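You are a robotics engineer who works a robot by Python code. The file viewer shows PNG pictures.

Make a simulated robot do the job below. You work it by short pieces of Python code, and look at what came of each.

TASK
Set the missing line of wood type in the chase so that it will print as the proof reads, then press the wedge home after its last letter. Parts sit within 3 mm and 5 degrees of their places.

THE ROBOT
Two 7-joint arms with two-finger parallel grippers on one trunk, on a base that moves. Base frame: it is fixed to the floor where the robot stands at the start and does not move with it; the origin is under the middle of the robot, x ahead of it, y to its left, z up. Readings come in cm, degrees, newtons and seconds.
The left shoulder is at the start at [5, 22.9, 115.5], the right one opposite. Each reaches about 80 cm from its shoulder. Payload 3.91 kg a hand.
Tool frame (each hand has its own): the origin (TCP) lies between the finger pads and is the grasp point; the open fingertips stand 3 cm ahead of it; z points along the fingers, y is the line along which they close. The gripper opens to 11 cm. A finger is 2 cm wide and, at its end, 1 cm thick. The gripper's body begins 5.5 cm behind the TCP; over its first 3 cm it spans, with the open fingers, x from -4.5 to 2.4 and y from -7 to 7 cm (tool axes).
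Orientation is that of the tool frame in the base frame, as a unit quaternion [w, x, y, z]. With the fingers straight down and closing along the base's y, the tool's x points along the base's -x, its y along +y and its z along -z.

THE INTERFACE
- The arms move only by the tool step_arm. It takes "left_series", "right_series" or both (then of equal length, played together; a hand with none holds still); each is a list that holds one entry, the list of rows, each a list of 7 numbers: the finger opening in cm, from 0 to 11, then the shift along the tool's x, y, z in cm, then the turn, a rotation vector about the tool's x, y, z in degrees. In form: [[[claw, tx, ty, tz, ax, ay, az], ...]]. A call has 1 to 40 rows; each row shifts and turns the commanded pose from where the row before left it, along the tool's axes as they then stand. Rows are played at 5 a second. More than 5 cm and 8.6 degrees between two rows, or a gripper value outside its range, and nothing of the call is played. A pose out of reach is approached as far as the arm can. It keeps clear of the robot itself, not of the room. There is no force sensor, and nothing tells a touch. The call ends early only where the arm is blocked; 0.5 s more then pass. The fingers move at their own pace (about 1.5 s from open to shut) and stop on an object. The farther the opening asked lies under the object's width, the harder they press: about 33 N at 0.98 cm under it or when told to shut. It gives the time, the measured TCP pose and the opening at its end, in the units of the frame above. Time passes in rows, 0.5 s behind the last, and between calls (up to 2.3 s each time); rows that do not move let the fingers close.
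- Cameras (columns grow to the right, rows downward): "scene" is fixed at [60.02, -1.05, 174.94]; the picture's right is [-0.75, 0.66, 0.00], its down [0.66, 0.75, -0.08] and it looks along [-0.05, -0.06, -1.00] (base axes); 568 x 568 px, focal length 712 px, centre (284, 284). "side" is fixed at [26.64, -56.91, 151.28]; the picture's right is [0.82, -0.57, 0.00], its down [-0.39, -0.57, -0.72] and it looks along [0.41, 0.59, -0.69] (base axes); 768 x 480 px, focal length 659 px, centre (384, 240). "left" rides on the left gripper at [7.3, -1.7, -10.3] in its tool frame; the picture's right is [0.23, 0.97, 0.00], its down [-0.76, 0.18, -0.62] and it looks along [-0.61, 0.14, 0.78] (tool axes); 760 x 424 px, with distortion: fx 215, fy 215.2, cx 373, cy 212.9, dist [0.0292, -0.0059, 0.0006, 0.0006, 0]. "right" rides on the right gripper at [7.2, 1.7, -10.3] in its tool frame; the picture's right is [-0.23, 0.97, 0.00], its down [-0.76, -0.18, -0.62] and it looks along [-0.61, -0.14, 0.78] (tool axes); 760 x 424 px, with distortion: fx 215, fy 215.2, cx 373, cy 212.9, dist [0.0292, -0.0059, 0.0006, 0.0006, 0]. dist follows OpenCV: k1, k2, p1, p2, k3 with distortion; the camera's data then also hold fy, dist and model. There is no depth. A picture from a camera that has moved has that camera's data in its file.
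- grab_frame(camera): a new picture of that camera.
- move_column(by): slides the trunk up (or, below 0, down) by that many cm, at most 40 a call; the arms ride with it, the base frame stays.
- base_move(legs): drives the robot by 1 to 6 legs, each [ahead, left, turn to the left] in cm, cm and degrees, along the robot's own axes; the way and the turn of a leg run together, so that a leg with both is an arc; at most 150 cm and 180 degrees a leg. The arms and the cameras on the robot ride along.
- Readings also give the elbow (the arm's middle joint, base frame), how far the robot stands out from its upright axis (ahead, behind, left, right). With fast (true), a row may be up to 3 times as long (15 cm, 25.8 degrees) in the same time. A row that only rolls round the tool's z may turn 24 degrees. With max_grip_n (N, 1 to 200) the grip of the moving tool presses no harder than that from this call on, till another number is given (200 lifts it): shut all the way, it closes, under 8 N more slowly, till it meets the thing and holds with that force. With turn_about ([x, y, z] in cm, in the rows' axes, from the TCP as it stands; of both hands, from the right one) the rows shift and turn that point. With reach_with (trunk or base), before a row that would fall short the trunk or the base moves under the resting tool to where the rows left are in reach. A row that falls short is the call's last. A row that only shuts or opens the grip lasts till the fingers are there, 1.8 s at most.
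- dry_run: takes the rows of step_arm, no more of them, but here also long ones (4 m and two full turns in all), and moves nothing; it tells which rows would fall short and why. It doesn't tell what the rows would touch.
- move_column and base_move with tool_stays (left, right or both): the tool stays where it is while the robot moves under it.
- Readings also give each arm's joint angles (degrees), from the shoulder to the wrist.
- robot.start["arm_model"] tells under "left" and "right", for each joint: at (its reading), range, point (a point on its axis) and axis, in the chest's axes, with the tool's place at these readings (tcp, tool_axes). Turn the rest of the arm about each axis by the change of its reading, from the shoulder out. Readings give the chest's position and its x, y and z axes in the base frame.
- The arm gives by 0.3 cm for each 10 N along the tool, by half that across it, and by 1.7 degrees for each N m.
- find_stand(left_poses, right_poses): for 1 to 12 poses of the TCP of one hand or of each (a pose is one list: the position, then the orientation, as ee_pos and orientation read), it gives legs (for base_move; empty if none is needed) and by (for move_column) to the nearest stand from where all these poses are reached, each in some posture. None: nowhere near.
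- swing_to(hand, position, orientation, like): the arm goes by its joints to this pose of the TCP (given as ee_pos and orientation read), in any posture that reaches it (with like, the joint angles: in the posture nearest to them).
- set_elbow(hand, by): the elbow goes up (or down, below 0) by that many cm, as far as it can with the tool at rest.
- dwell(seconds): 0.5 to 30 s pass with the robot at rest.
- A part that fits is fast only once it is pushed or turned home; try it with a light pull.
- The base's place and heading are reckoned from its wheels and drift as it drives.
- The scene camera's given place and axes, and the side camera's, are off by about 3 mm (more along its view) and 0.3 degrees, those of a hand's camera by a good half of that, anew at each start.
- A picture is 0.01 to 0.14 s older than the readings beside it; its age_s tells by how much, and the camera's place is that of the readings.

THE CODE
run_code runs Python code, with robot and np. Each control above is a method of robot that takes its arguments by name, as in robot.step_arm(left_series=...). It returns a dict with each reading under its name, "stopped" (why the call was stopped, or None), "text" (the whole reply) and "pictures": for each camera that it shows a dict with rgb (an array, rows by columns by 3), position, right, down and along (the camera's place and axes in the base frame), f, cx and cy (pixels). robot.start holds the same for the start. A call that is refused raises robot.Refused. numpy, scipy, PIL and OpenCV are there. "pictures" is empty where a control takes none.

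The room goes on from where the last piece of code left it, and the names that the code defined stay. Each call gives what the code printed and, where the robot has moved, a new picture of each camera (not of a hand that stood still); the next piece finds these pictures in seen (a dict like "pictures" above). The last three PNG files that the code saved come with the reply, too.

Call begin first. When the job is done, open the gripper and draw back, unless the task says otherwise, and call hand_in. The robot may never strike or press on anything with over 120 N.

Request:
begin()

```text
The code runs in /workdir/runs/start0.
time: 0.0
left_ee_pos: [40.04, 11.57, 108.42]
left_orientation: [0.0, 0.0, 1.0, 0.001]
left_finger_gap: 11.0
left_joint angles: [117.2, 35.7, -100.1, 109.0, 112.7, -88.9, 71.2]
left_elbow: [28.76, 39.36, 127.35]
right_ee_pos: [31.21, -16.43, 106.81]
right_orientation: [0.0, 0.0, 1.0, 0.0]
right_finger_gap: 10.99
right_joint angles: [95.9, 49.4, -73.0, 131.2, -72.6, 103.3, -95.6]
right_elbow: [26.25, -44.9, 118.31]
trunk travel left (down, up): [-37.5, 12.8]
robot x, y, heading: [-0.03, 0.03, -0.2]
stands out: [44.5, 29.5, 45.6, 51.7]
chest position: [0.1, 0.05, 115.43]
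chest axes: [[1.0, 0.0, 0.0], [0.0, 1.0, 0.0], [0.0, 0.0, 1.0]]
at 0 s; pictures: scene, right, left, side
```

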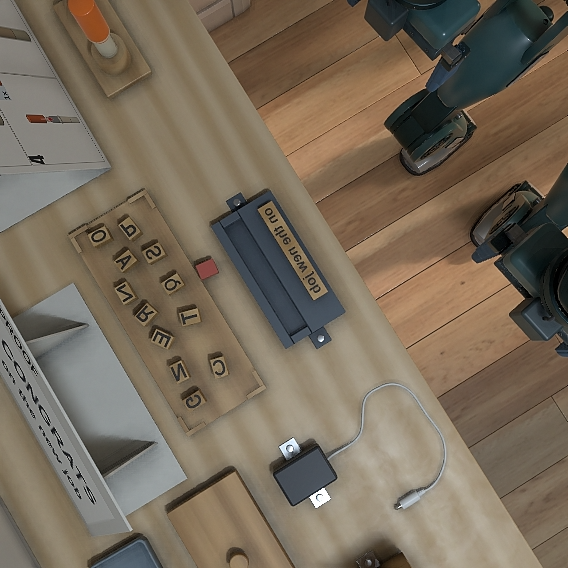

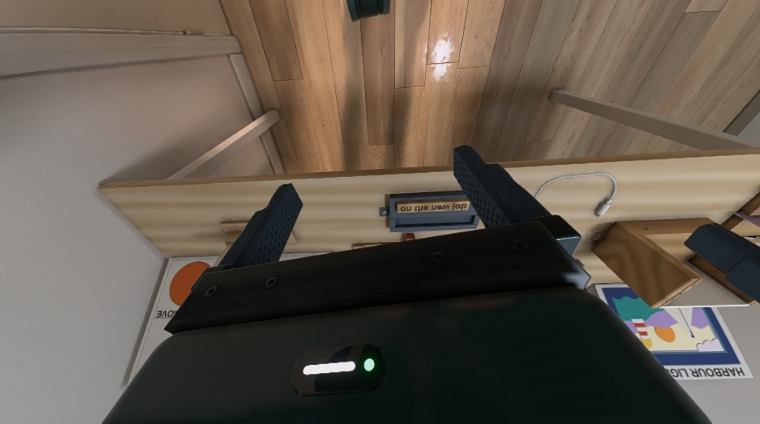

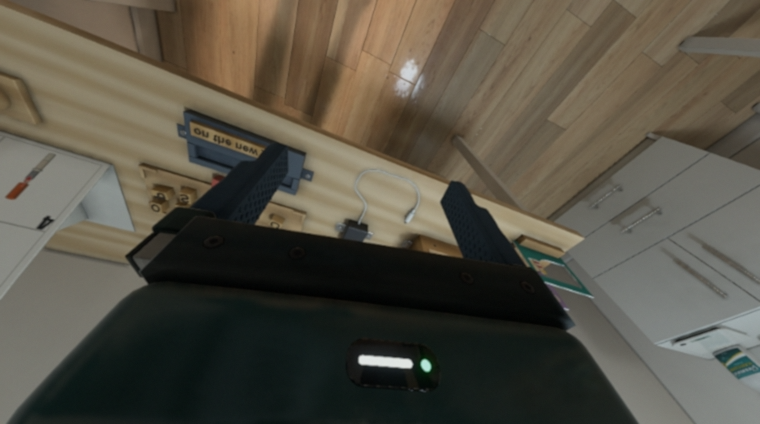

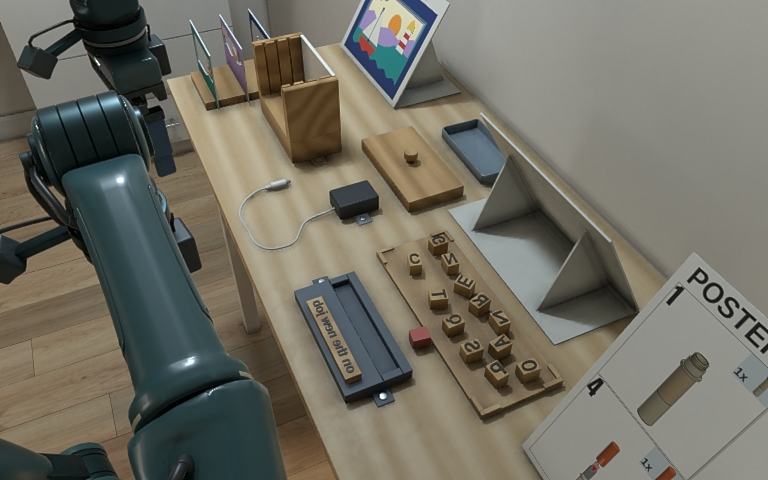

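```python
from PIL import Image
import cv2
print(robot.start.keys())
for k,v in robot.start.items():
    if k not in('pictures','text'): print(k,v)
P=robot.start['pictures']
for k,v in P.items():
    print(k,{a:b for a,b in v.items() if a!='rgb'})
def crop(rgb,box,s,name):
    im=Image.fromarray(rgb).crop(box); im=im.resize((int(im.width*s),int(im.height*s)),Image.LANCZOS); im.save(name); return im
crop(P['scene']['rgb'],(50,170,370,450),4,'a.png')
crop(P['side']['rgb'],(280,200,600,440),4,'b.png')
crop(P['scene']['rgb'],(0,270,200,550),4,'c.png')
```

```text
dict_keys(['stopped', 'text', 'time', 'left_ee_pos', 'left_orientation', 'left_finger_gap', 'left_joint angles', 'left_elbow', 'right_ee_pos', 'right_orientation', 'right_finger_gap', 'right_joint angles', 'right_elbow', 'trunk travel left (down, up)', 'robot x, y, heading', 'stands out', 'chest position', 'chest axes', 'pictures', 'arm_model'])
stopped None
time 0.0
left_ee_pos [40.04, 11.57, 108.42]
left_orientation [0.0, 0.0, 1.0, 0.001]
left_finger_gap 11.0
left_joint angles [117.2, 35.7, -100.1, 109.0, 112.7, -88.9, 71.2]
left_elbow [28.76, 39.36, 127.35]
right_ee_pos [31.21, -16.43, 106.81]
right_orientation [0.0, 0.0, 1.0, 0.0]
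right_finger_gap 10.99
right_joint angles [95.9, 49.4, -73.0, 131.2, -72.6, 103.3, -95.6]
right_elbow [26.25, -44.9, 118.31]
trunk travel left (down, up) [-37.5, 12.8]
robot x, y, heading [-0.03, 0.03, -0.2]
stands out [44.5, 29.5, 45.6, 51.7]
chest position [0.1, 0.05, 115.43]
chest axes [[1.0, 0.0, 0.0], [0.0, 1.0, 0.0], [0.0, 0.0, 1.0]]
arm_model {'left': {'at': [117.24, 35.66, -100.07, 109.0, 112.74, -88.87, 71.16], 'range': [[-66.0, 170.0], [-23.0, 147.0], [-147.0, 147.0], [2.0, 144.0], [-164.0, 164.0], [-115.0, 115.0], [-172.0, 172.0]], 'point': [[5.0, 16.46, 0.0], [5.0, 22.9, 0.0], [11.72, 28.32, 3.46], [28.57, 39.37, 11.74], [33.43, 30.87, 12.33], [40.02, 11.57, 11.92], [40.02, 11.57, 6.42]], 'axis': [[0.0, -1.0, 0.0], [-0.4577, 0.0, 0.8891], [-0.7224, -0.583, -0.3719], [0.36, 0.1421, -0.9221], [-0.323, 0.9462, 0.0197], [-0.9464, -0.3231, 0.0], [0.0, 0.0, 1.0]], 'slides': [False, False, False, False, False, False, False], 'tcp': [40.02, 11.57, -7.08], 'tool_axes': [[-1.0, -0.0002, 0.0], [-0.0002, 1.0, 0.0], [0.0, 0.0, -1.0]]}, 'right': {'at': [95.89, 49.42, -73.04, 131.24, -72.63, 103.31, -95.56], 'range': [[-66.0, 170.0], [-23.0, 147.0], [-147.0, 147.0], [2.0, 144.0], [-164.0, 164.0], [-115.0, 115.0], [-172.0, 172.0]], 'point': [[5.0, -16.46, 0.0], [5.0, -22.9, 0.0], [11.02, -29.96, 0.62], [26.45, -45.2, 2.8], [29.24, -36.22, 5.59], [31.16, -16.46, 10.29], [31.16, -16.46, 4.79]], 'axis': [[0.0, -1.0, 0.0], [0.1026, 0.0, -0.9947], [0.6471, -0.7595, 0.0667], [-0.3185, -0.1898, 0.9287], [0.0943, 0.9686, 0.2302], [-0.9953, 0.0969, 0.0], [0.0, 0.0, -1.0]], 'slides': [False, False, False, False, False, False, False], 'tcp': [31.16, -16.46, -8.71], 'tool_axes': [[-1.0, 0.0, 0.0], [0.0, 1.0, 0.0], [0.0, 0.0, -1.0]]}}
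scene {'position': array([ 60.02,  -1.05, 174.94]), 'right': array([-0.7508,  0.6606,  0.    ]), 'down': array([ 0.6585,  0.7484, -0.0797]), 'along': array([-0.0526, -0.0598, -0.9968]), 'f': 711.7, 'cx': 284.0, 'cy': 284.0, 'age_s': 0.094}
right {'position': array([ 23.99, -14.74, 117.17]), 'right': array([ 2.264e-01,  9.740e-01, -9.000e-04]), 'down': array([ 0.7623, -0.1766,  0.6227]), 'along': array([ 0.6064, -0.1417, -0.7825]), 'f': 215.0, 'cx': 373.0, 'cy': 212.9, 'fy': 215.2, 'dist': array([ 0.0292, -0.0059,  0.0006,  0.0006,  0.    ]), 'model': 'radial', 'age_s': 0.046}
left {'position': array([ 32.9 ,   9.87, 118.9 ]), 'right': array([-2.276e-01,  9.738e-01,  2.000e-04]), 'down': array([0.7613, 0.1778, 0.6235]), 'along': array([ 0.6072,  0.142 , -0.7818]), 'f': 215.0, 'cx': 373.0, 'cy': 212.9, 'fy': 215.2, 'dist': array([ 0.0292, -0.0059,  0.0006,  0.0006,  0.    ]), 'model': 'radial', 'age_s': 0.04}
side {'position': array([ 26.64, -56.91, 151.28]), 'right': array([ 0.8234, -0.5675,  0.    ]), 'down': array([-0.3924, -0.5694, -0.7224]), 'along': array([ 0.4099,  0.5948, -0.6915]), 'f': 659.4, 'cx': 384.0, 'cy': 240.0, 'age_s': 0.063}
at 0 s; pictures: a.png, b.png, c.png
```

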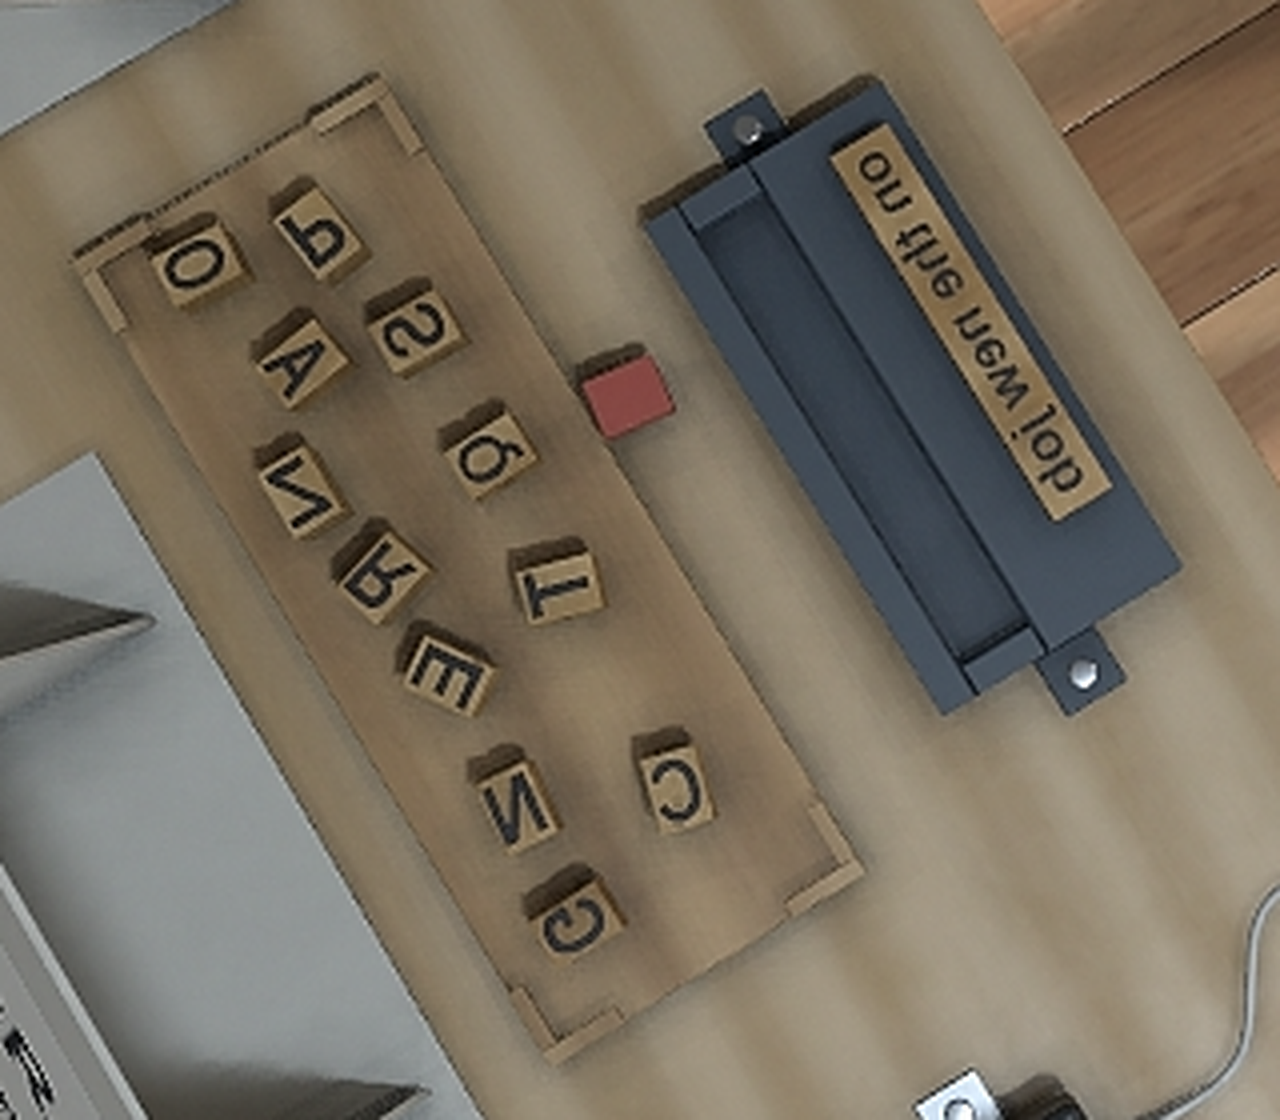

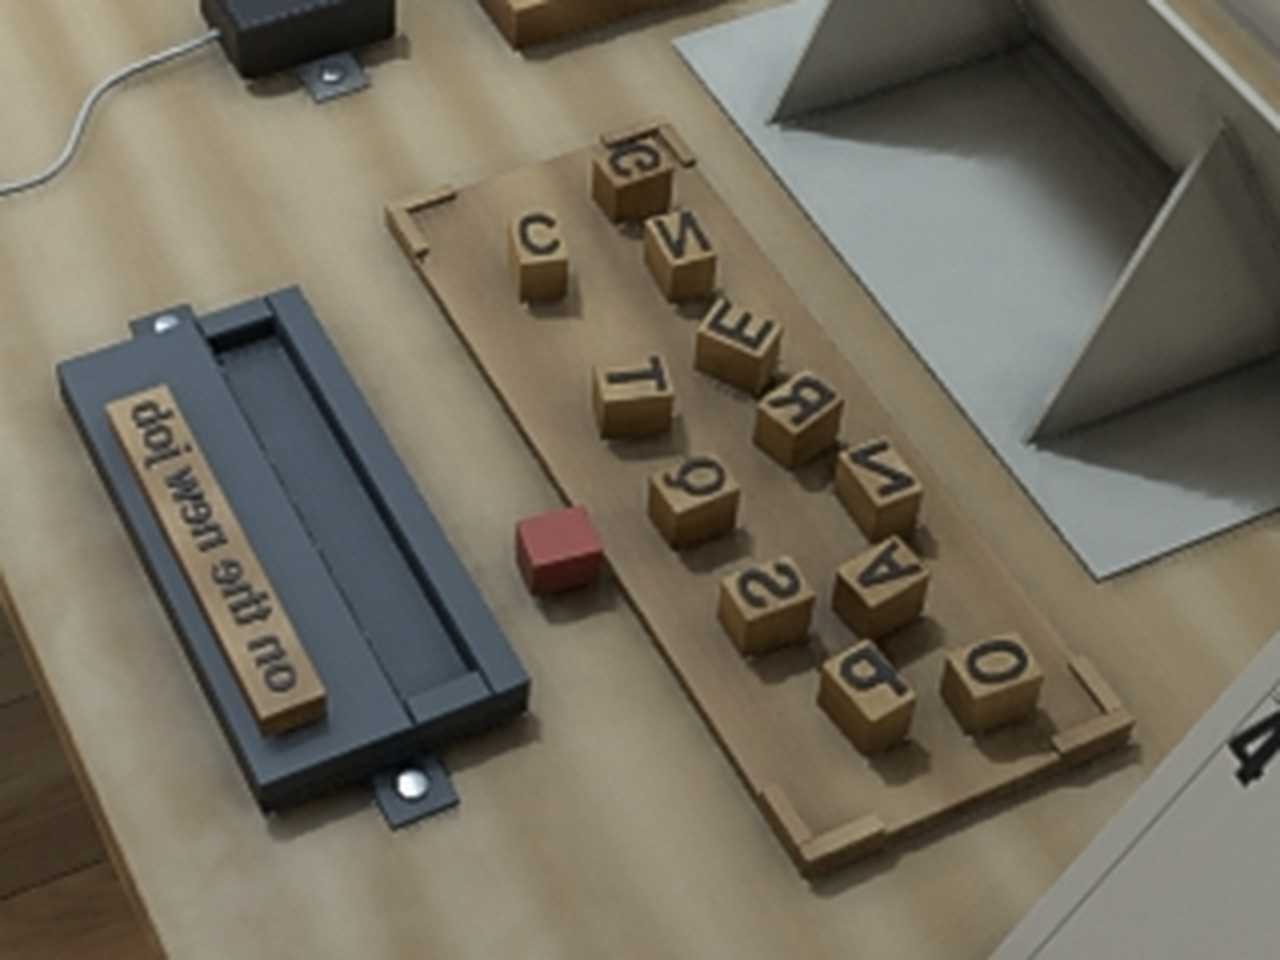

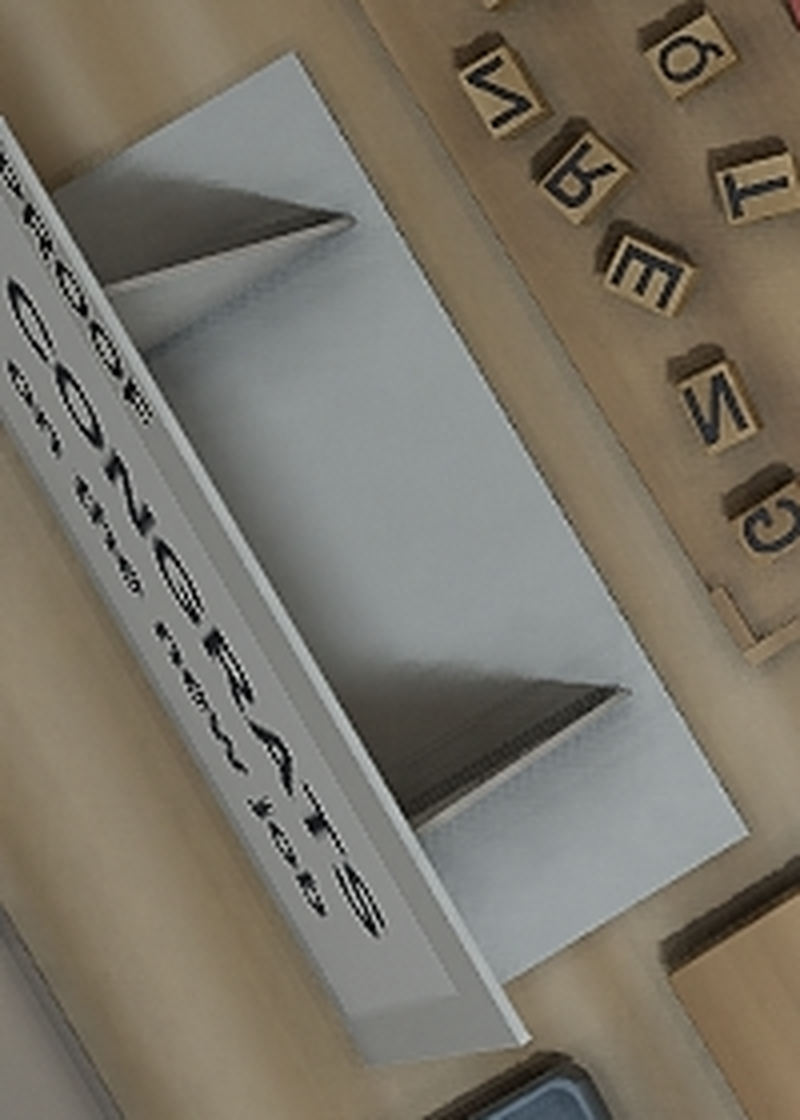

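```python
from scipy.spatial.transform import Rotation as Rot
def camR(c): 
    M=np.array([c['right'],c['down'],c['along']],float).T
    U,S,Vt=np.linalg.svd(M); return U@Vt
def ray(c,u,v):
    if 'dist' in c:
        K=np.array([[c['f'],0,c['cx']],[0,c.get('fy',c['f']),c['cy']],[0,0,1.]])
        p=cv2.undistortPoints(np.array([[[u,v]]],float),K,np.array(c['dist'],float))[0,0]
    else: p=[(u-c['cx'])/c['f'],(v-c['cy'])/c['f']]
    d=camR(c)@np.array([p[0],p[1],1.]); return np.array(c['position'],float),d/np.linalg.norm(d)
def proj(c,X):
    X=np.asarray(X,float); q=(X-np.array(c['position']))@camR(c)
    x=q[...,0]/q[...,2]; y=q[...,1]/q[...,2]
    if 'dist' in c:
        k1,k2,p1,p2,k3=c['dist']; r2=x*x+y*y; f=1+k1*r2+k2*r2**2+k3*r2**3
        x,y=x*f+2*p1*x*y+p2*(r2+2*x*x), y*f+p1*(r2+2*y*y)+2*p2*x*y
    return np.stack([x*c['f']+c['cx'],y*c.get('fy',c['f'])+c['cy']],-1)
def hit(c,u,v,z):
    o,d=ray(c,u,v); return o+d*(z-o[2])/d[2]
def tri(obs):
    A=np.zeros((3,3));b=np.zeros(3);rs=[]
    for c,u,v in obs:
        o,d=ray(c,u,v);M=np.eye(3)-np.outer(d,d);A+=M;b+=M@o;rs.append((o,M))
    X=np.linalg.solve(A,b); return X,[round(float(np.linalg.norm(M@(X-o))),2) for o,M in rs]
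np.set_printoptions(precision=2,suppress=True)
sc=P['scene'];sd=P['side']
def A(u,v): return (sc,50+u/4-0.5,170+v/4-0.5)
def B(u,v): return (sd,280+u/4-0.5,200+v/4-0.5)
pairs={'screw1':((748,129),(409,784)),'screw2':((1083,673),(165,323)),'wedge':((628,396),(558,535)),
'O':((194,267),(997,662)),'C':((675,790),(538,235)),'T':((558,591),(632,375)),'E':((446,676),(741,325)),
'chase c1':((1181,567),(58,367)),'chase c2':((946,714),(297,287)),'chase c3':((645,228),(528,682)),'chase c4':((880,83),(262,784)),
'slug1':((889,124),(262,718)),'slug2':((1112,487),(107,403)),'tray':((864,870),(386,208)),'tray2':((556,1063),(667,124))}
for k,(a,b) in pairs.items(): print(k,tri([A(*a),B(*b)]))
print('base card',tri([(sc,74,283.5),B(1099,579)]))
```

```text
screw1 (array([ 52.44, -19.15,  80.81]), [0.1, 0.1])
screw2 (array([56.09,  1.84, 80.9 ]), [0.09, 0.09])
wedge (array([ 61.34, -14.81,  82.22]), [0.07, 0.07])
O (array([ 69.16, -27.16,  83.17]), [0.08, 0.08])
C (array([68.46, -4.06, 83.25]), [0.09, 0.09])
T (array([ 67.11, -11.35,  83.26]), [0.11, 0.11])
E (array([ 71.62, -11.68,  83.3 ]), [0.06, 0.06])
chase c1 (array([51.46,  1.32, 81.92]), [0.05, 0.05])
chase c2 (array([60.43, -0.18, 81.94]), [0.01, 0.01])
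chase c3 (array([ 57.27, -18.71,  81.8 ]), [0.07, 0.07])
chase c4 (array([ 48.28, -17.22,  82.  ]), [0.05, 0.05])
slug1 (array([ 49.14, -15.84,  83.1 ]), [0.0, 0.0])
slug2 (array([51.56, -2.12, 83.2 ]), [0.02, 0.02])
tray (array([65.75,  1.88, 81.3 ]), [0.05, 0.05])
tray2 (array([77.53, -0.11, 80.92]), [0.08, 0.08])
base card (array([ 76.04, -25.31,  80.24]), [0.02, 0.02])
at 0 s; pictures: none, as the robot has not moved
```

```python
def rect(c,z,xr,yr,s=40,name=None,grid=2,ang=0,org=(0,0)):
    # picture: up = +x', left = +y'
    H=int((xr[1]-xr[0])*s);W=int((yr[1]-yr[0])*s)
    xs=xr[1]-(np.arange(H)+.5)/s; ys=yr[1]-(np.arange(W)+.5)/s
    X,Y=np.meshgrid(xs,ys,indexing='ij')
    ca,sa=np.cos(np.radians(ang)),np.sin(np.radians(ang))
    pts=np.stack([org[0]+ca*X-sa*Y,org[1]+sa*X+ca*Y,np.full_like(X,z)],-1)
    uv=proj(c,pts).astype(np.float32)
    im=cv2.remap(c['rgb'],uv[...,0],uv[...,1],cv2.INTER_CUBIC)
    im=np.ascontiguousarray(im)
    if grid:
        for x in np.arange(np.ceil(xr[0]/grid)*grid,xr[1],grid):
            r=int((xr[1]-x)*s); cv2.line(im,(0,r),(12,r),(255,255,0),1); cv2.putText(im,'%g'%x,(14,r+4),0,0.4,(255,255,0),1)
            for y in np.arange(np.ceil(yr[0]/grid)*grid,yr[1],grid):
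                cv2.circle(im,(int((yr[1]-y)*s),r),1,(0,255,255),-1)
        for y in np.arange(np.ceil(yr[0]/grid)*grid,yr[1],grid):
            q=int((yr[1]-y)*s); cv2.line(im,(q,0),(q,10),(255,255,0),1); cv2.putText(im,'%g'%y,(q-10,22),0,0.4,(255,255,0),1)
    if name: Image.fromarray(im).save(name)
    return im
rect(sc,83.25,(46,80),(-32,5),32,'a.png')
rect(sd,83.25,(46,80),(-32,5),32,'b.png')
```

```text
at 0 s; pictures: a.png, b.png
```

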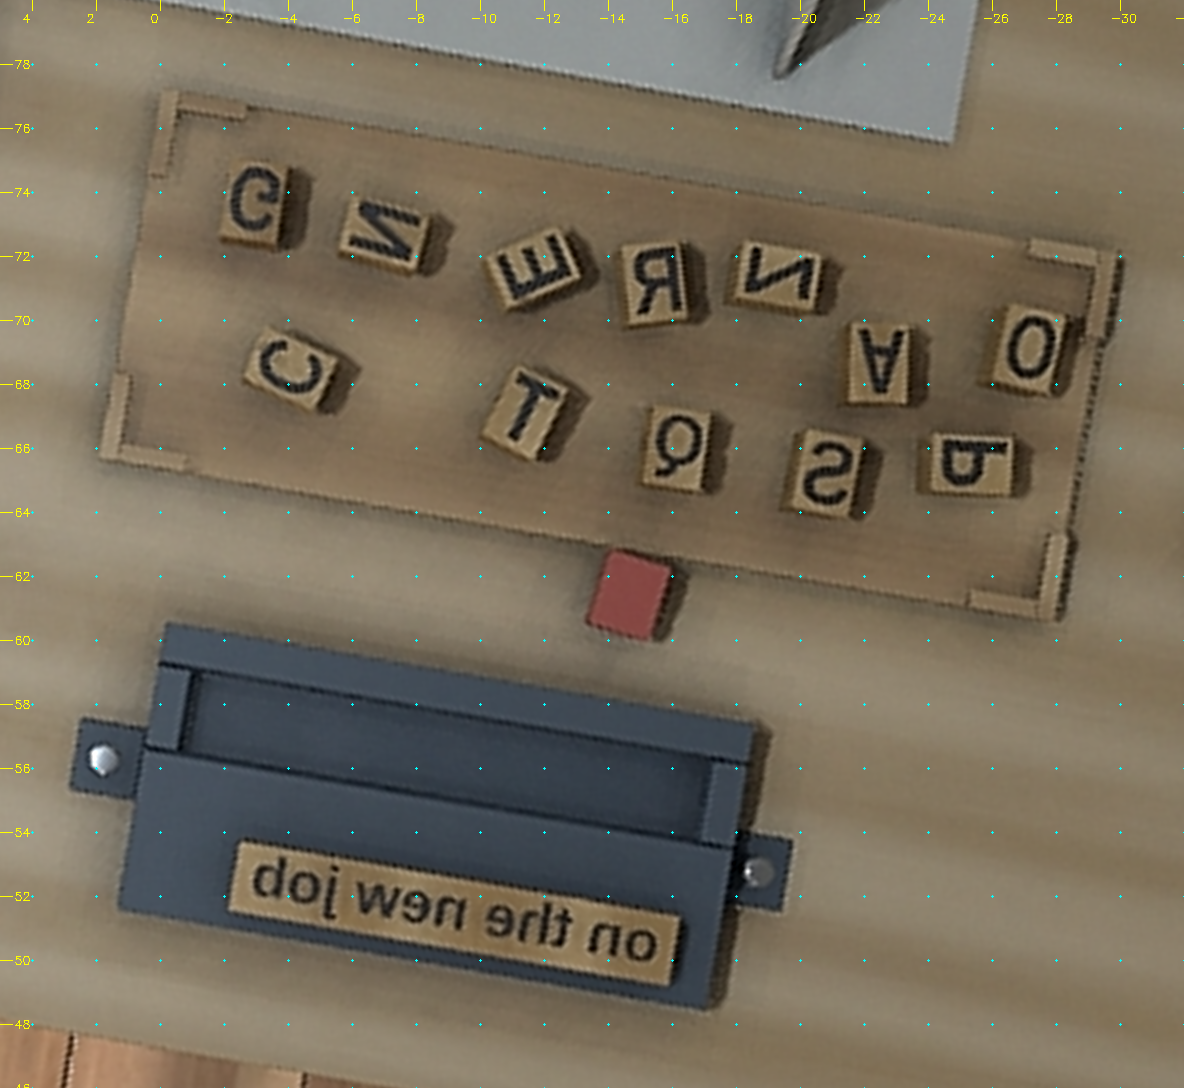

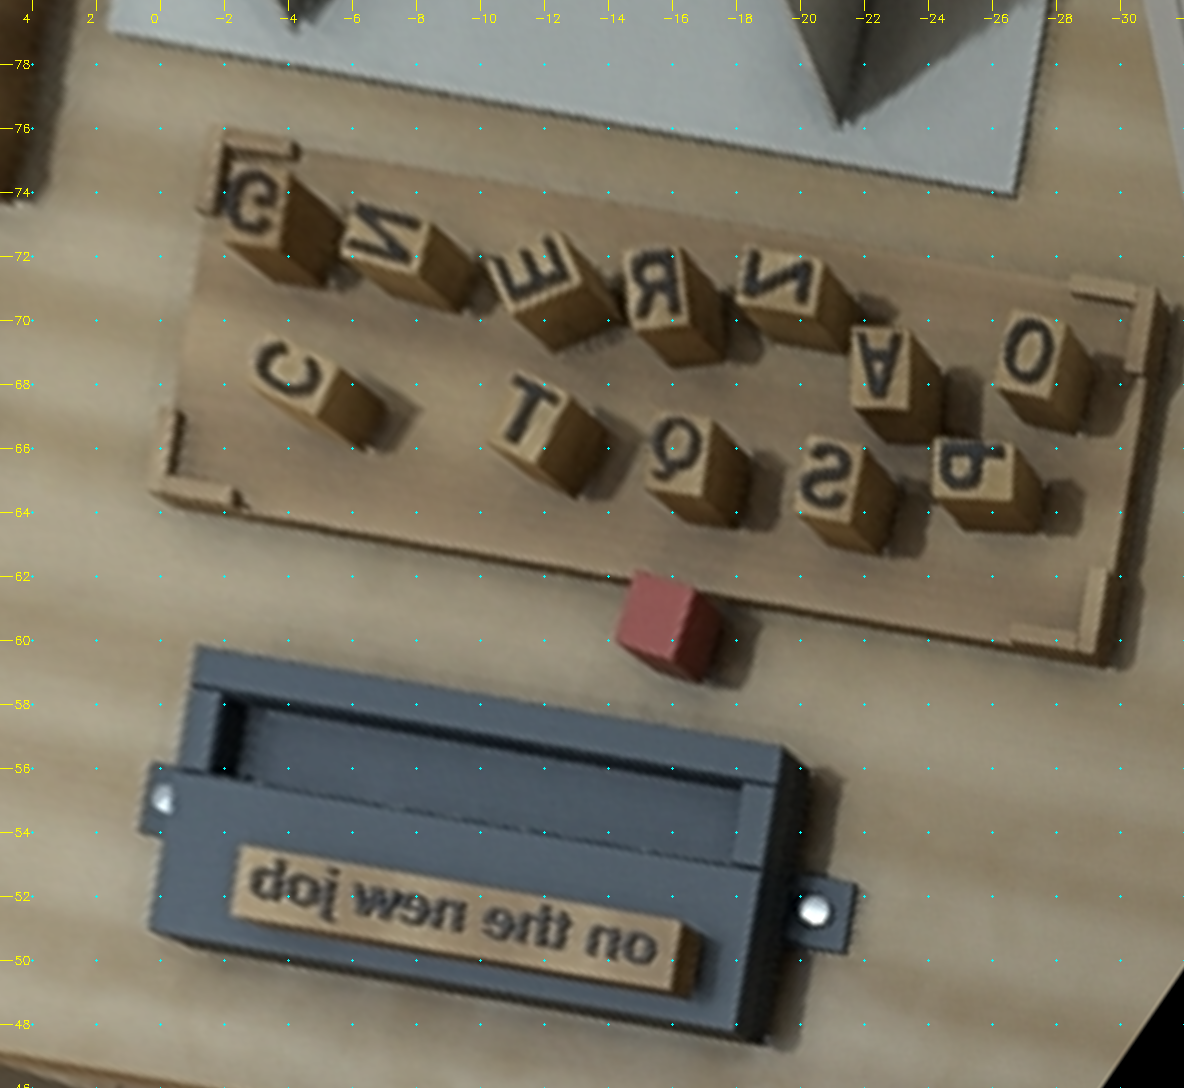

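```python
rc=P['right'];lc=P['left']
print('legs',hit(rc,272,116,0),hit(rc,555,96,0),hit(lc,457,142,0),hit(sd,252,330,0))
print('edge',hit(rc,100,187,80.3),hit(rc,750,152,80.3),hit(sc,222,0,80.3),hit(sc,540,565,80.3))
print('box base',hit(sd,293,162,80.3),hit(sd,341,153,80.3),'poster base',hit(sd,524,447,80.3),hit(sc,107,168,80.3))
print('proof top corner',tri([(sc,132,530),(sd,483,114)]))
print('poster top corner',tri([(sc,107,168),(sd,695,254)]))
print('wheel',hit(rc,368,18,3))
def Rdown(az):
    # camera side (tool x) at azimuth az, fingers down
    x=np.array([np.cos(np.radians(az)),np.sin(np.radians(az)),0]);z=np.array([0,0,-1.]);return np.array([x,np.cross(z,x),z]).T
def quat(R): q=Rot.from_matrix(R).as_quat(); return [float(q[3]),float(q[0]),float(q[1]),float(q[2])]
def pose(p,az): return [float(a) for a in p]+quat(Rdown(az))
ps=[pose((73.6,-3,85),85),pose((72.6,-7,85),170),pose((69,-27,85),80),pose((68.5,-4,85),-25),pose((55,-16,85),80),pose((58,-2,85),80),pose((58,-2,95),80),pose((73.6,-3,95),85),pose((68.7,-22.4,85),180)]
print(robot.find_stand(right_poses=ps))
```

```text
legs [ 41.79 -71.81   0.  ] [64.83 64.93  0.  ] [65.44 65.52  0.  ] [63.31 63.85  0.  ]
edge [ 34.22 -71.82  80.3 ] [54.09 45.21 80.3 ] [ 35.5  -41.85  80.3 ] [54.25 42.51 80.3 ]
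box base [66.78 29.81 80.3 ] [75.21 27.25 80.3 ] poster base [ 62.32 -34.06  80.3 ] [ 62.59 -34.34  80.3 ]
proof top corner (array([85.53,  3.21, 97.53]), [0.2, 0.2])
poster top corner (array([ 66.85, -32.13, 108.35]), [8.76, 8.76])
wheel [ 17.39 -15.36   3.  ]
{'stopped': None, 'text': 'legs: [[22.5, 7.5, 0.0]]\nby: 0.0', 'legs': [[22.5, 7.5, 0.0]], 'by': 0.0, 'pictures': {}}
at 0 s; pictures: scene, side
```

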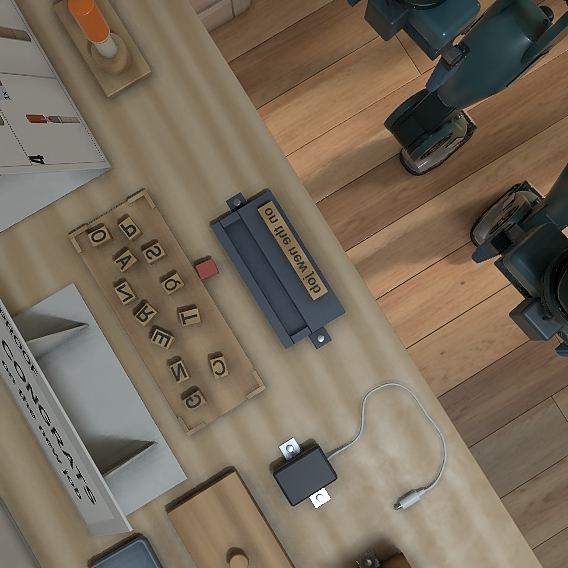

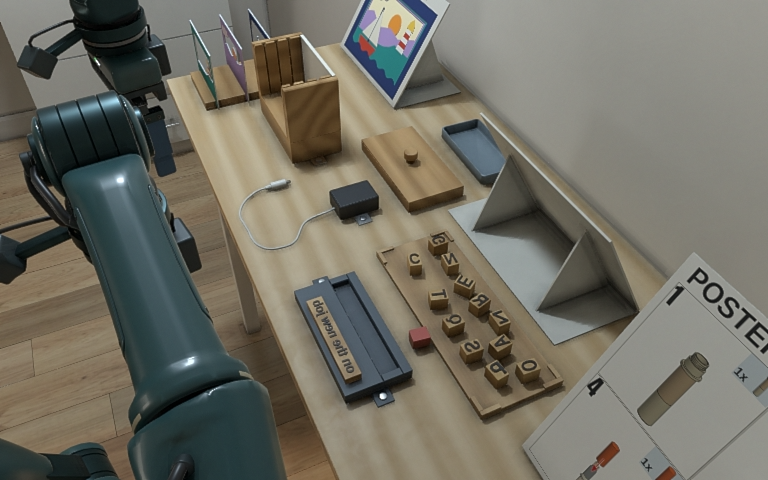

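```python
S={'last':robot.start}
def q2R(q): return Rot.from_quat([q[1],q[2],q[3],q[0]]).as_matrix()
def cur(h='right'):
    r=S['last']; return np.array(r[h+'_ee_pos'],float),q2R(r[h+'_orientation'])
def azof(R): return float(np.degrees(np.arctan2(R[1,0],R[0,0])))
def mkrows(p0,R0,p1,R1,gap,step=3.,ang=7.,n=None,rv=None):
    if rv is None: rv=Rot.from_matrix(R0.T@R1).as_rotvec(degrees=True)
    d=np.asarray(p1,float)-p0
    if n is None: n=int(max(1,np.ceil(np.linalg.norm(d)/step),np.ceil(np.linalg.norm(rv)/ang)))
    rows=[];R=R0.copy();dR=Rot.from_rotvec(rv/n,degrees=True).as_matrix()
    for i in range(n):
        rows.append([float(gap)]+[float(a) for a in R.T@d/n]+[float(a) for a in rv/n]); R=R@dR
    return rows
def show(r,h='right'):
    R=q2R(r[h+'_orientation'])
    print('t',r['time'],'pos',r[h+'_ee_pos'],'az %.2f'%azof(R),'zaxis',np.round(R[:,2],3).tolist(),'gap',r[h+'_finger_gap'],'J',r[h+'_joint angles'],'elb',r[h+'_elbow'],'STOP' if r['stopped'] else '',r['stopped'] or '')
def play(rows,h='right',quiet=False,**kw):
    for i in range(0,len(rows),40):
        r=robot.step_arm(**{h+'_series':[rows[i:i+40]]},**kw); S['last']=r
        if r['stopped']: break
    if not quiet or r['stopped']: show(r,h)
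    return r
p,R=cur('left')
rows=mkrows(p,R,(24,38,106),R,11)
print(robot.dry_run(left_series=[rows])['text'])
r=play(rows,'left'); print(r['text'])
```

```text
every row is in reach
t 2.7 pos [24.01, 37.96, 106.03] az 180.00 zaxis [0.002, 0.0, -1.0] gap 11.0 J [126.6, 102.3, -99.0, 137.2, 105.5, -113.4, 38.7] elb [1.42, 53.88, 112.76]  
time: 2.7
left_ee_pos: [24.01, 37.96, 106.03]
left_orientation: [0.001, 0.0, 1.0, 0.0]
left_finger_gap: 11.0
left_joint angles: [126.6, 102.3, -99.0, 137.2, 105.5, -113.4, 38.7]
left_elbow: [1.42, 53.88, 112.76]
right_ee_pos: [31.22, -16.45, 106.8]
right_orientation: [0.0, 0.0, 1.0, 0.0]
right_finger_gap: 10.99
right_joint angles: [95.8, 49.5, -73.1, 131.3, -72.8, 103.2, -95.6]
right_elbow: [26.25, -44.9, 118.31]
left joints allow a turn about the tool's z of: [210.0, -130.0]
trunk travel left (down, up): [-37.5, 12.8]
robot x, y, heading: [-0.03, 0.03, -0.2]
stands out: [35.7, 29.5, 59.9, 51.8]
chest position: [0.08, -0.09, 115.61]
chest axes: [[1.0, -0.0001, -0.0001], [0.0001, 1.0, 0.0001], [0.0001, -0.0001, 1.0]]
at 3 s; pictures: scene, left, side
```

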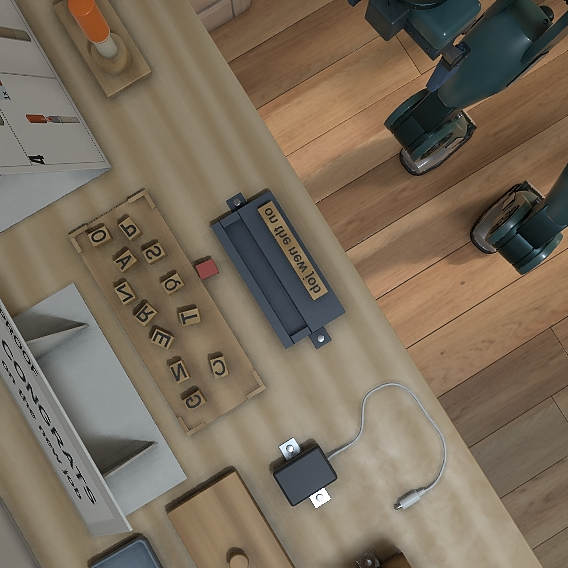

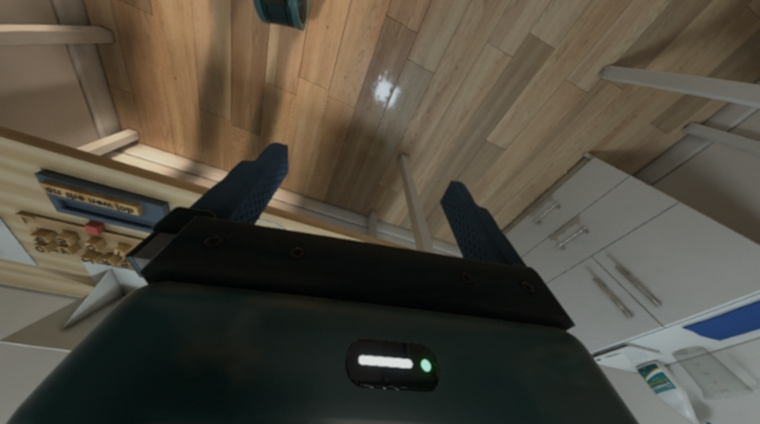

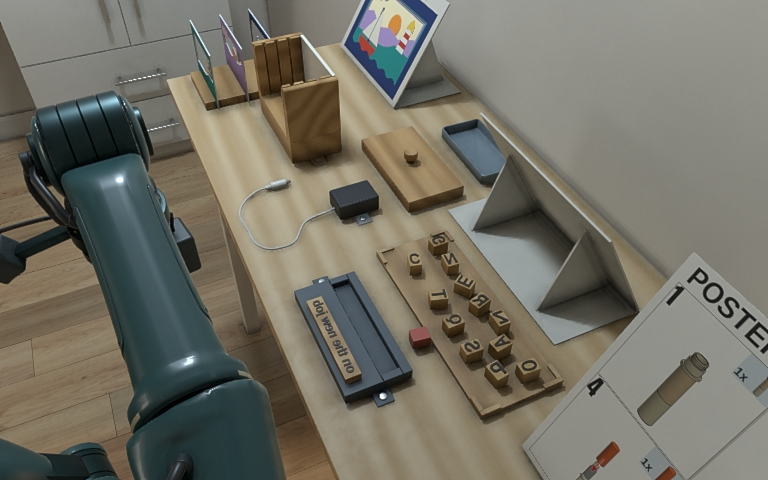

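```python
sc0=seen['scene'];sd0=seen['side']
r=robot.base_move(legs=[[23,8,0]]);S['last']=r;print(r['text'])
```

```text
time: 4.8
left_ee_pos: [46.63, 46.4, 106.11]
left_orientation: [0.0, -0.002, 1.0, 0.0]
left_finger_gap: 11.0
left_joint angles: [126.5, 102.1, -99.0, 137.2, 105.5, -113.4, 38.9]
left_elbow: [24.14, 62.03, 112.62]
right_ee_pos: [54.28, -8.1, 106.86]
right_orientation: [0.0, -0.004, 1.0, 0.0]
right_finger_gap: 10.99
right_joint angles: [95.8, 49.4, -73.1, 131.3, -72.8, 103.2, -95.6]
right_elbow: [49.92, -36.86, 118.26]
trunk travel left (down, up): [-37.6, 12.7]
robot x, y, heading: [22.95, 8.06, 0.4]
stands out: [35.7, 29.5, 59.9, 51.7]
chest position: [23.07, 8.3, 115.66]
chest axes: [[1.0, 0.0064, -0.0002], [-0.0064, 1.0, 0.0], [0.0002, 0.0, 1.0]]
at 5 s; pictures: scene, right, left, side
```

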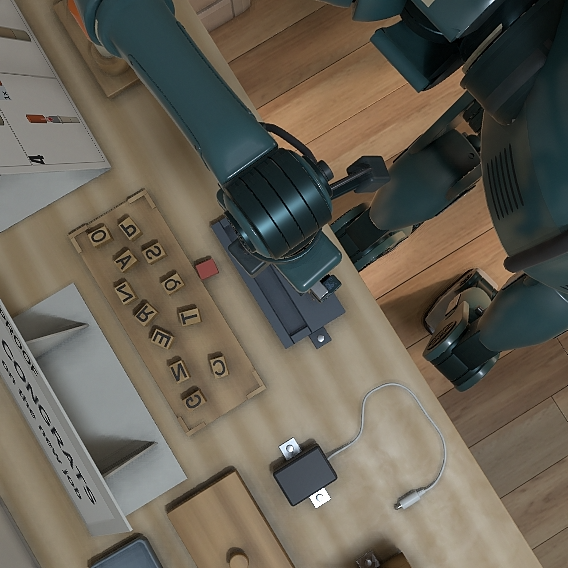

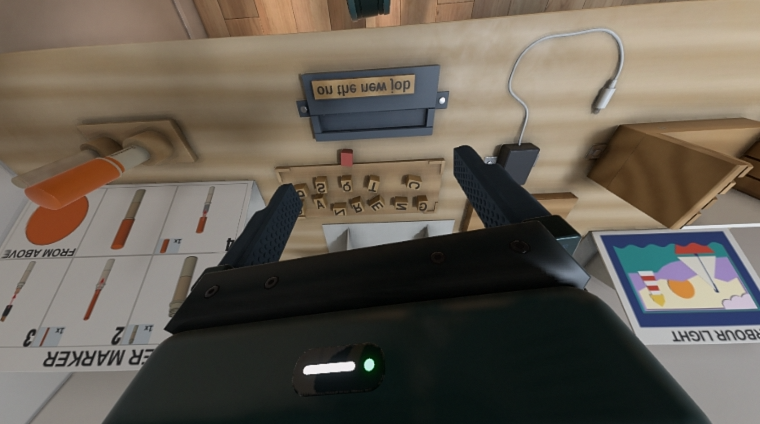

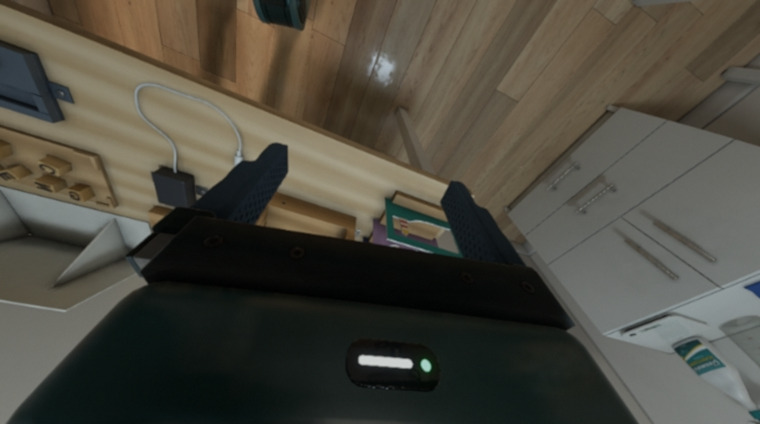

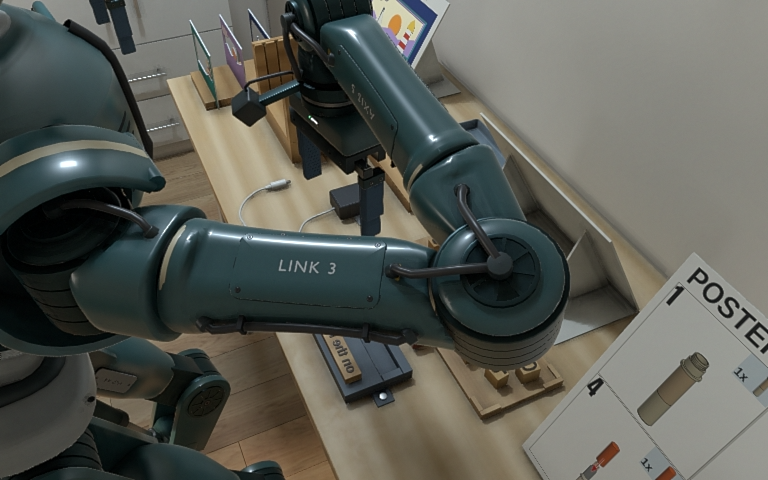

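```python
rc=seen['right']; V=[rc]
print('marker base',tri([(rc,152,145),(sc0,112,58)]),'tip',hit(rc,25,188,95),hit(rc,25,188,100))
print('screws',hit(rc,304,109,80.85),hit(rc,442,100,80.85))
print('poster corner',hit(rc,257,181,80.3))
def go(p,az=None,gap=None,R=None,step=3.,ang=7.,quiet=False,**kw):
    p0,R0=cur()
    if gap is None: gap=S['gap']
    S['gap']=gap
    rv=None
    if R is None:
        R=Rdown(az)
    return play(mkrows(p0,R0,p,R,gap,step,ang),quiet=quiet,**kw)
S['gap']=3.6
r=go((57,-8,100),130)
r=go((57,-8,97),80.3)
```

```text
marker base (array([ 52.44, -44.8 ,  81.85]), [0.12, 0.12]) tip [ 51.63 -48.87  95.  ] [ 50.61 -39.26 100.  ]
screws [ 52.9  -18.53  80.85] [56.38  2.34 80.85]
poster corner [ 63.   -32.99  80.3 ]
t 6.8 pos [57.06, -7.85, 99.88] az 129.59 zaxis [0.004, 0.0, -1.0] gap 3.61 J [89.4, 50.0, -82.5, 129.5, -86.1, 95.7, -49.7] elb [49.65, -36.93, 115.75]  
t 9.0 pos [56.89, -8.08, 96.98] az 80.51 zaxis [-0.006, 0.0, -1.0] gap 3.61 J [86.3, 50.5, -85.2, 129.6, -90.2, 93.0, -1.2] elb [49.69, -36.96, 114.35]
at 9 s; pictures: scene, right, side
```

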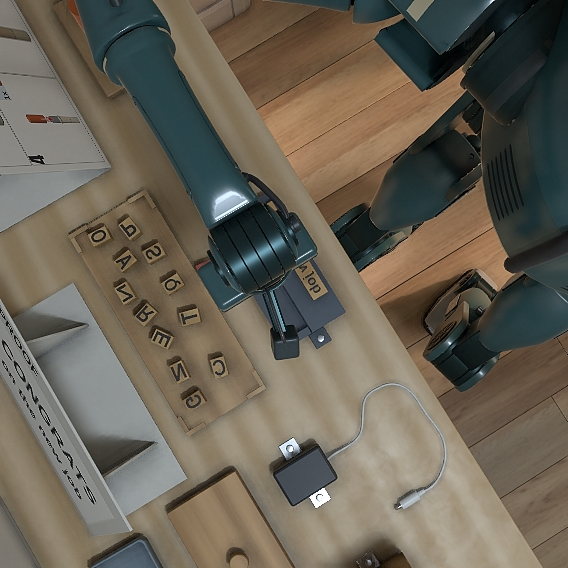

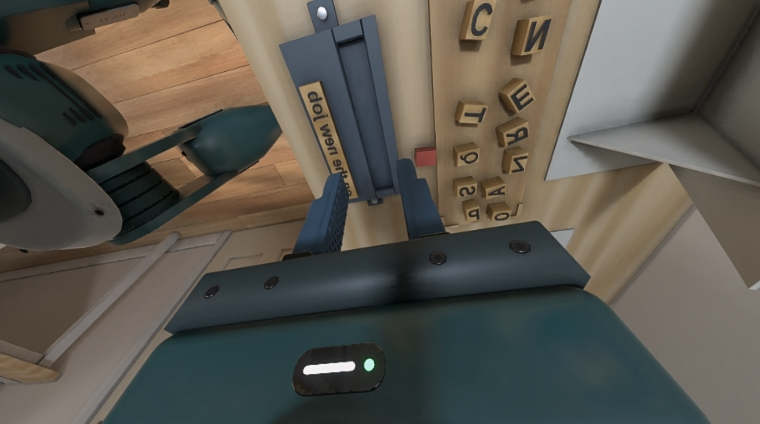

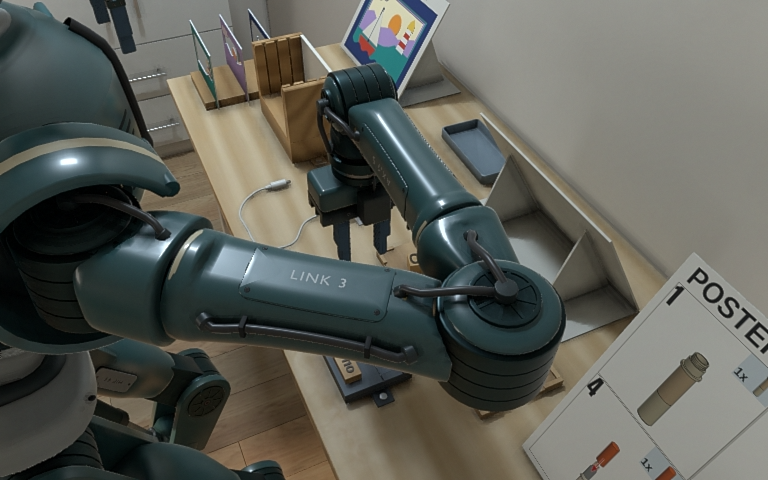

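```python
r=robot.set_elbow(hand='right',by=7);S['last']=r;show(r)
def dw(t=0.5,quiet=False):
    r=robot.dwell(seconds=t);S['last']=r
    if not quiet: show(r)
    return r
dw(1);dw(1)
def grab(cam='right'):
    r=robot.grab_frame(camera=cam)
    c=dict(r['pictures'][cam])
    if 'right_ee_pos' in r: S['last']=r
    c['p'],c['R']=cur(); c['gap']=S['last']['right_finger_gap']
    return c
r=robot.grab_frame(camera='right');print(r.keys());print(r['text'])
c=grab();print({k:v for k,v in c.items() if k!='rgb'})
print(c['R'].T@(c['position']-c['p']), np.round(c['R'].T@camR(c),4).tolist())
```

```text
t 10.2 pos [56.85, -8.09, 96.96] az 80.67 zaxis [-0.008, 0.001, -1.0] gap 3.61 J [108.6, 48.8, -109.0, 129.6, -83.2, 78.6, -2.1] elb [49.36, -36.56, 121.71]  
t 11.2 pos [56.86, -8.09, 96.96] az 80.67 zaxis [-0.008, 0.001, -1.0] gap 3.61 J [108.5, 48.8, -108.9, 129.6, -83.2, 78.7, -2.1] elb [49.06, -36.47, 121.83]  
t 12.2 pos [56.86, -8.09, 96.96] az 80.67 zaxis [-0.008, 0.001, -1.0] gap 3.61 J [108.5, 48.8, -108.9, 129.6, -83.2, 78.7, -2.1] elb [49.06, -36.47, 121.83]  
dict_keys(['stopped', 'text', 'taken', 'pictures'])
taken
{'position': array([ 59.86,  -1.29, 107.53]), 'right': array([ 0.92, -0.38, -0.01]), 'down': array([-0.29, -0.72,  0.62]), 'along': array([-0.24, -0.57, -0.78]), 'f': 215.0, 'cx': 373.0, 'cy': 212.9, 'fy': 215.2, 'dist': array([ 0.03, -0.01,  0.  ,  0.  ,  0.  ]), 'model': 'radial', 'age_s': 0.03, 'p': array([56.86, -8.09, 96.96]), 'R': array([[ 0.16,  0.99, -0.01],
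       [ 0.99, -0.16,  0.  ],
       [-0.  , -0.01, -1.  ]]), 'gap': 3.61}
[  7.19   1.77 -10.59] [[-0.2283, -0.7617, -0.6064], [0.9736, -0.1791, -0.1416], [-0.0008, -0.6227, 0.7825]]
at 12 s; pictures: scene, side
```

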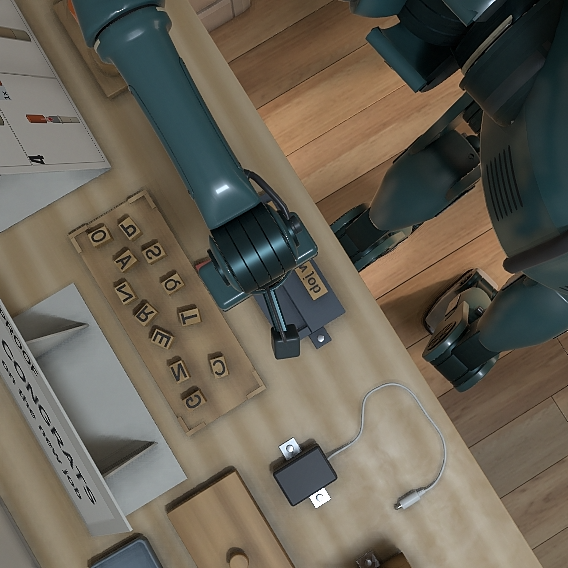

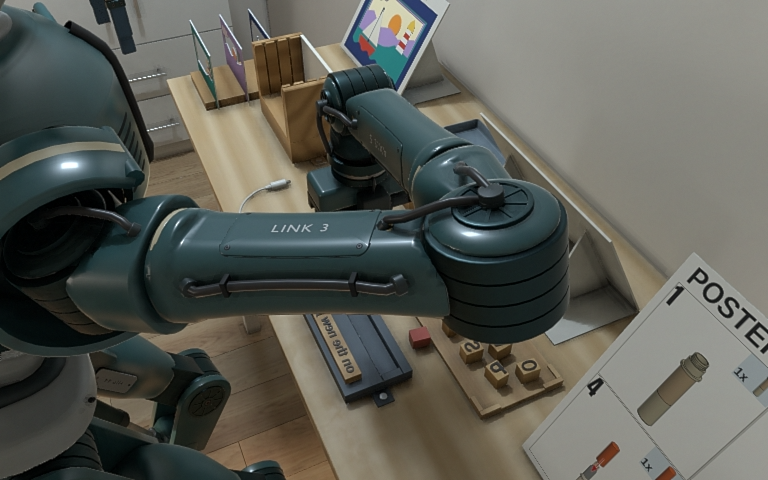

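```python
V=[]
def view(p,az,**kw):
    go(p,az,quiet=True,**kw); dw(0.5)
    c=grab(); V.append(c)
    print('  cam in tool',c['R'].T@(c['position']-c['p']), Rot.from_matrix(c['R'].T@camR(c)).as_rotvec(degrees=True))
    return c
V.append(c)
view((56.5,-10,91),80.3)
view((55.5,-15,88.5),80.3)
view((57.5,-5,88.5),80.3)
view((58,-9,90),130)
view((61,-9,90),170)
def sheet(cs,name,box=(130,0,630,260),s=1.4,cols=2):
    ims=[np.array(Image.fromarray(c['rgb']).crop(box).resize((int((box[2]-box[0])*s),int((box[3]-box[1])*s)),Image.LANCZOS)) for c in cs]
    while len(ims)%cols: ims.append(ims[0]*0)
    Image.fromarray(np.vstack([np.hstack(ims[i:i+cols]) for i in range(0,len(ims),cols)])).save(name)
sheet(V,'a.png')
```

```text
t 13.8 pos [56.7, -10.06, 91.06] az 80.34 zaxis [0.003, -0.0, -1.0] gap 3.61 J [102.3, 51.5, -115.6, 130.4, -94.6, 73.0, -2.0] elb [48.83, -37.73, 118.99]  
  cam in tool [  7.29   1.69 -10.31] [-27.4  -34.59  98.8 ]
t 15.2 pos [55.38, -15.04, 88.52] az 80.18 zaxis [0.001, -0.002, -1.0] gap 3.61 J [100.1, 62.3, -119.6, 132.5, -100.8, 71.7, -9.1] elb [44.04, -41.23, 117.4]  
  cam in tool [  7.45   1.67 -10.46] [-27.47 -34.38  98.7 ]
t 16.9 pos [57.61, -4.74, 88.59] az 80.18 zaxis [0.001, -0.002, -1.0] gap 3.61 J [97.1, 39.6, -114.1, 124.7, -96.9, 70.8, 5.2] elb [53.16, -32.92, 117.47]  
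  cam in tool [  7.2    1.63 -10.16] [-27.43 -34.46  98.61]
t 19.5 pos [58.07, -9.17, 89.87] az 130.35 zaxis [-0.002, 0.001, -1.0] gap 3.61 J [102.7, 48.1, -117.6, 126.8, -93.9, 70.5, -52.5] elb [50.2, -36.61, 118.84]  
  cam in tool [  7.24   1.6  -10.52] [-27.39 -34.6   98.9 ]
t 21.8 pos [60.91, -9.13, 90.07] az 170.02 zaxis [0.003, 0.006, -1.0] gap 3.61 J [102.2, 46.2, -116.9, 120.7, -91.7, 69.9, -96.8] elb [50.73, -35.53, 119.24]  
  cam in tool [  7.19   1.7  -10.45] [-27.35 -34.45  98.86]
at 22 s; pictures: scene, right, side, a.png
```

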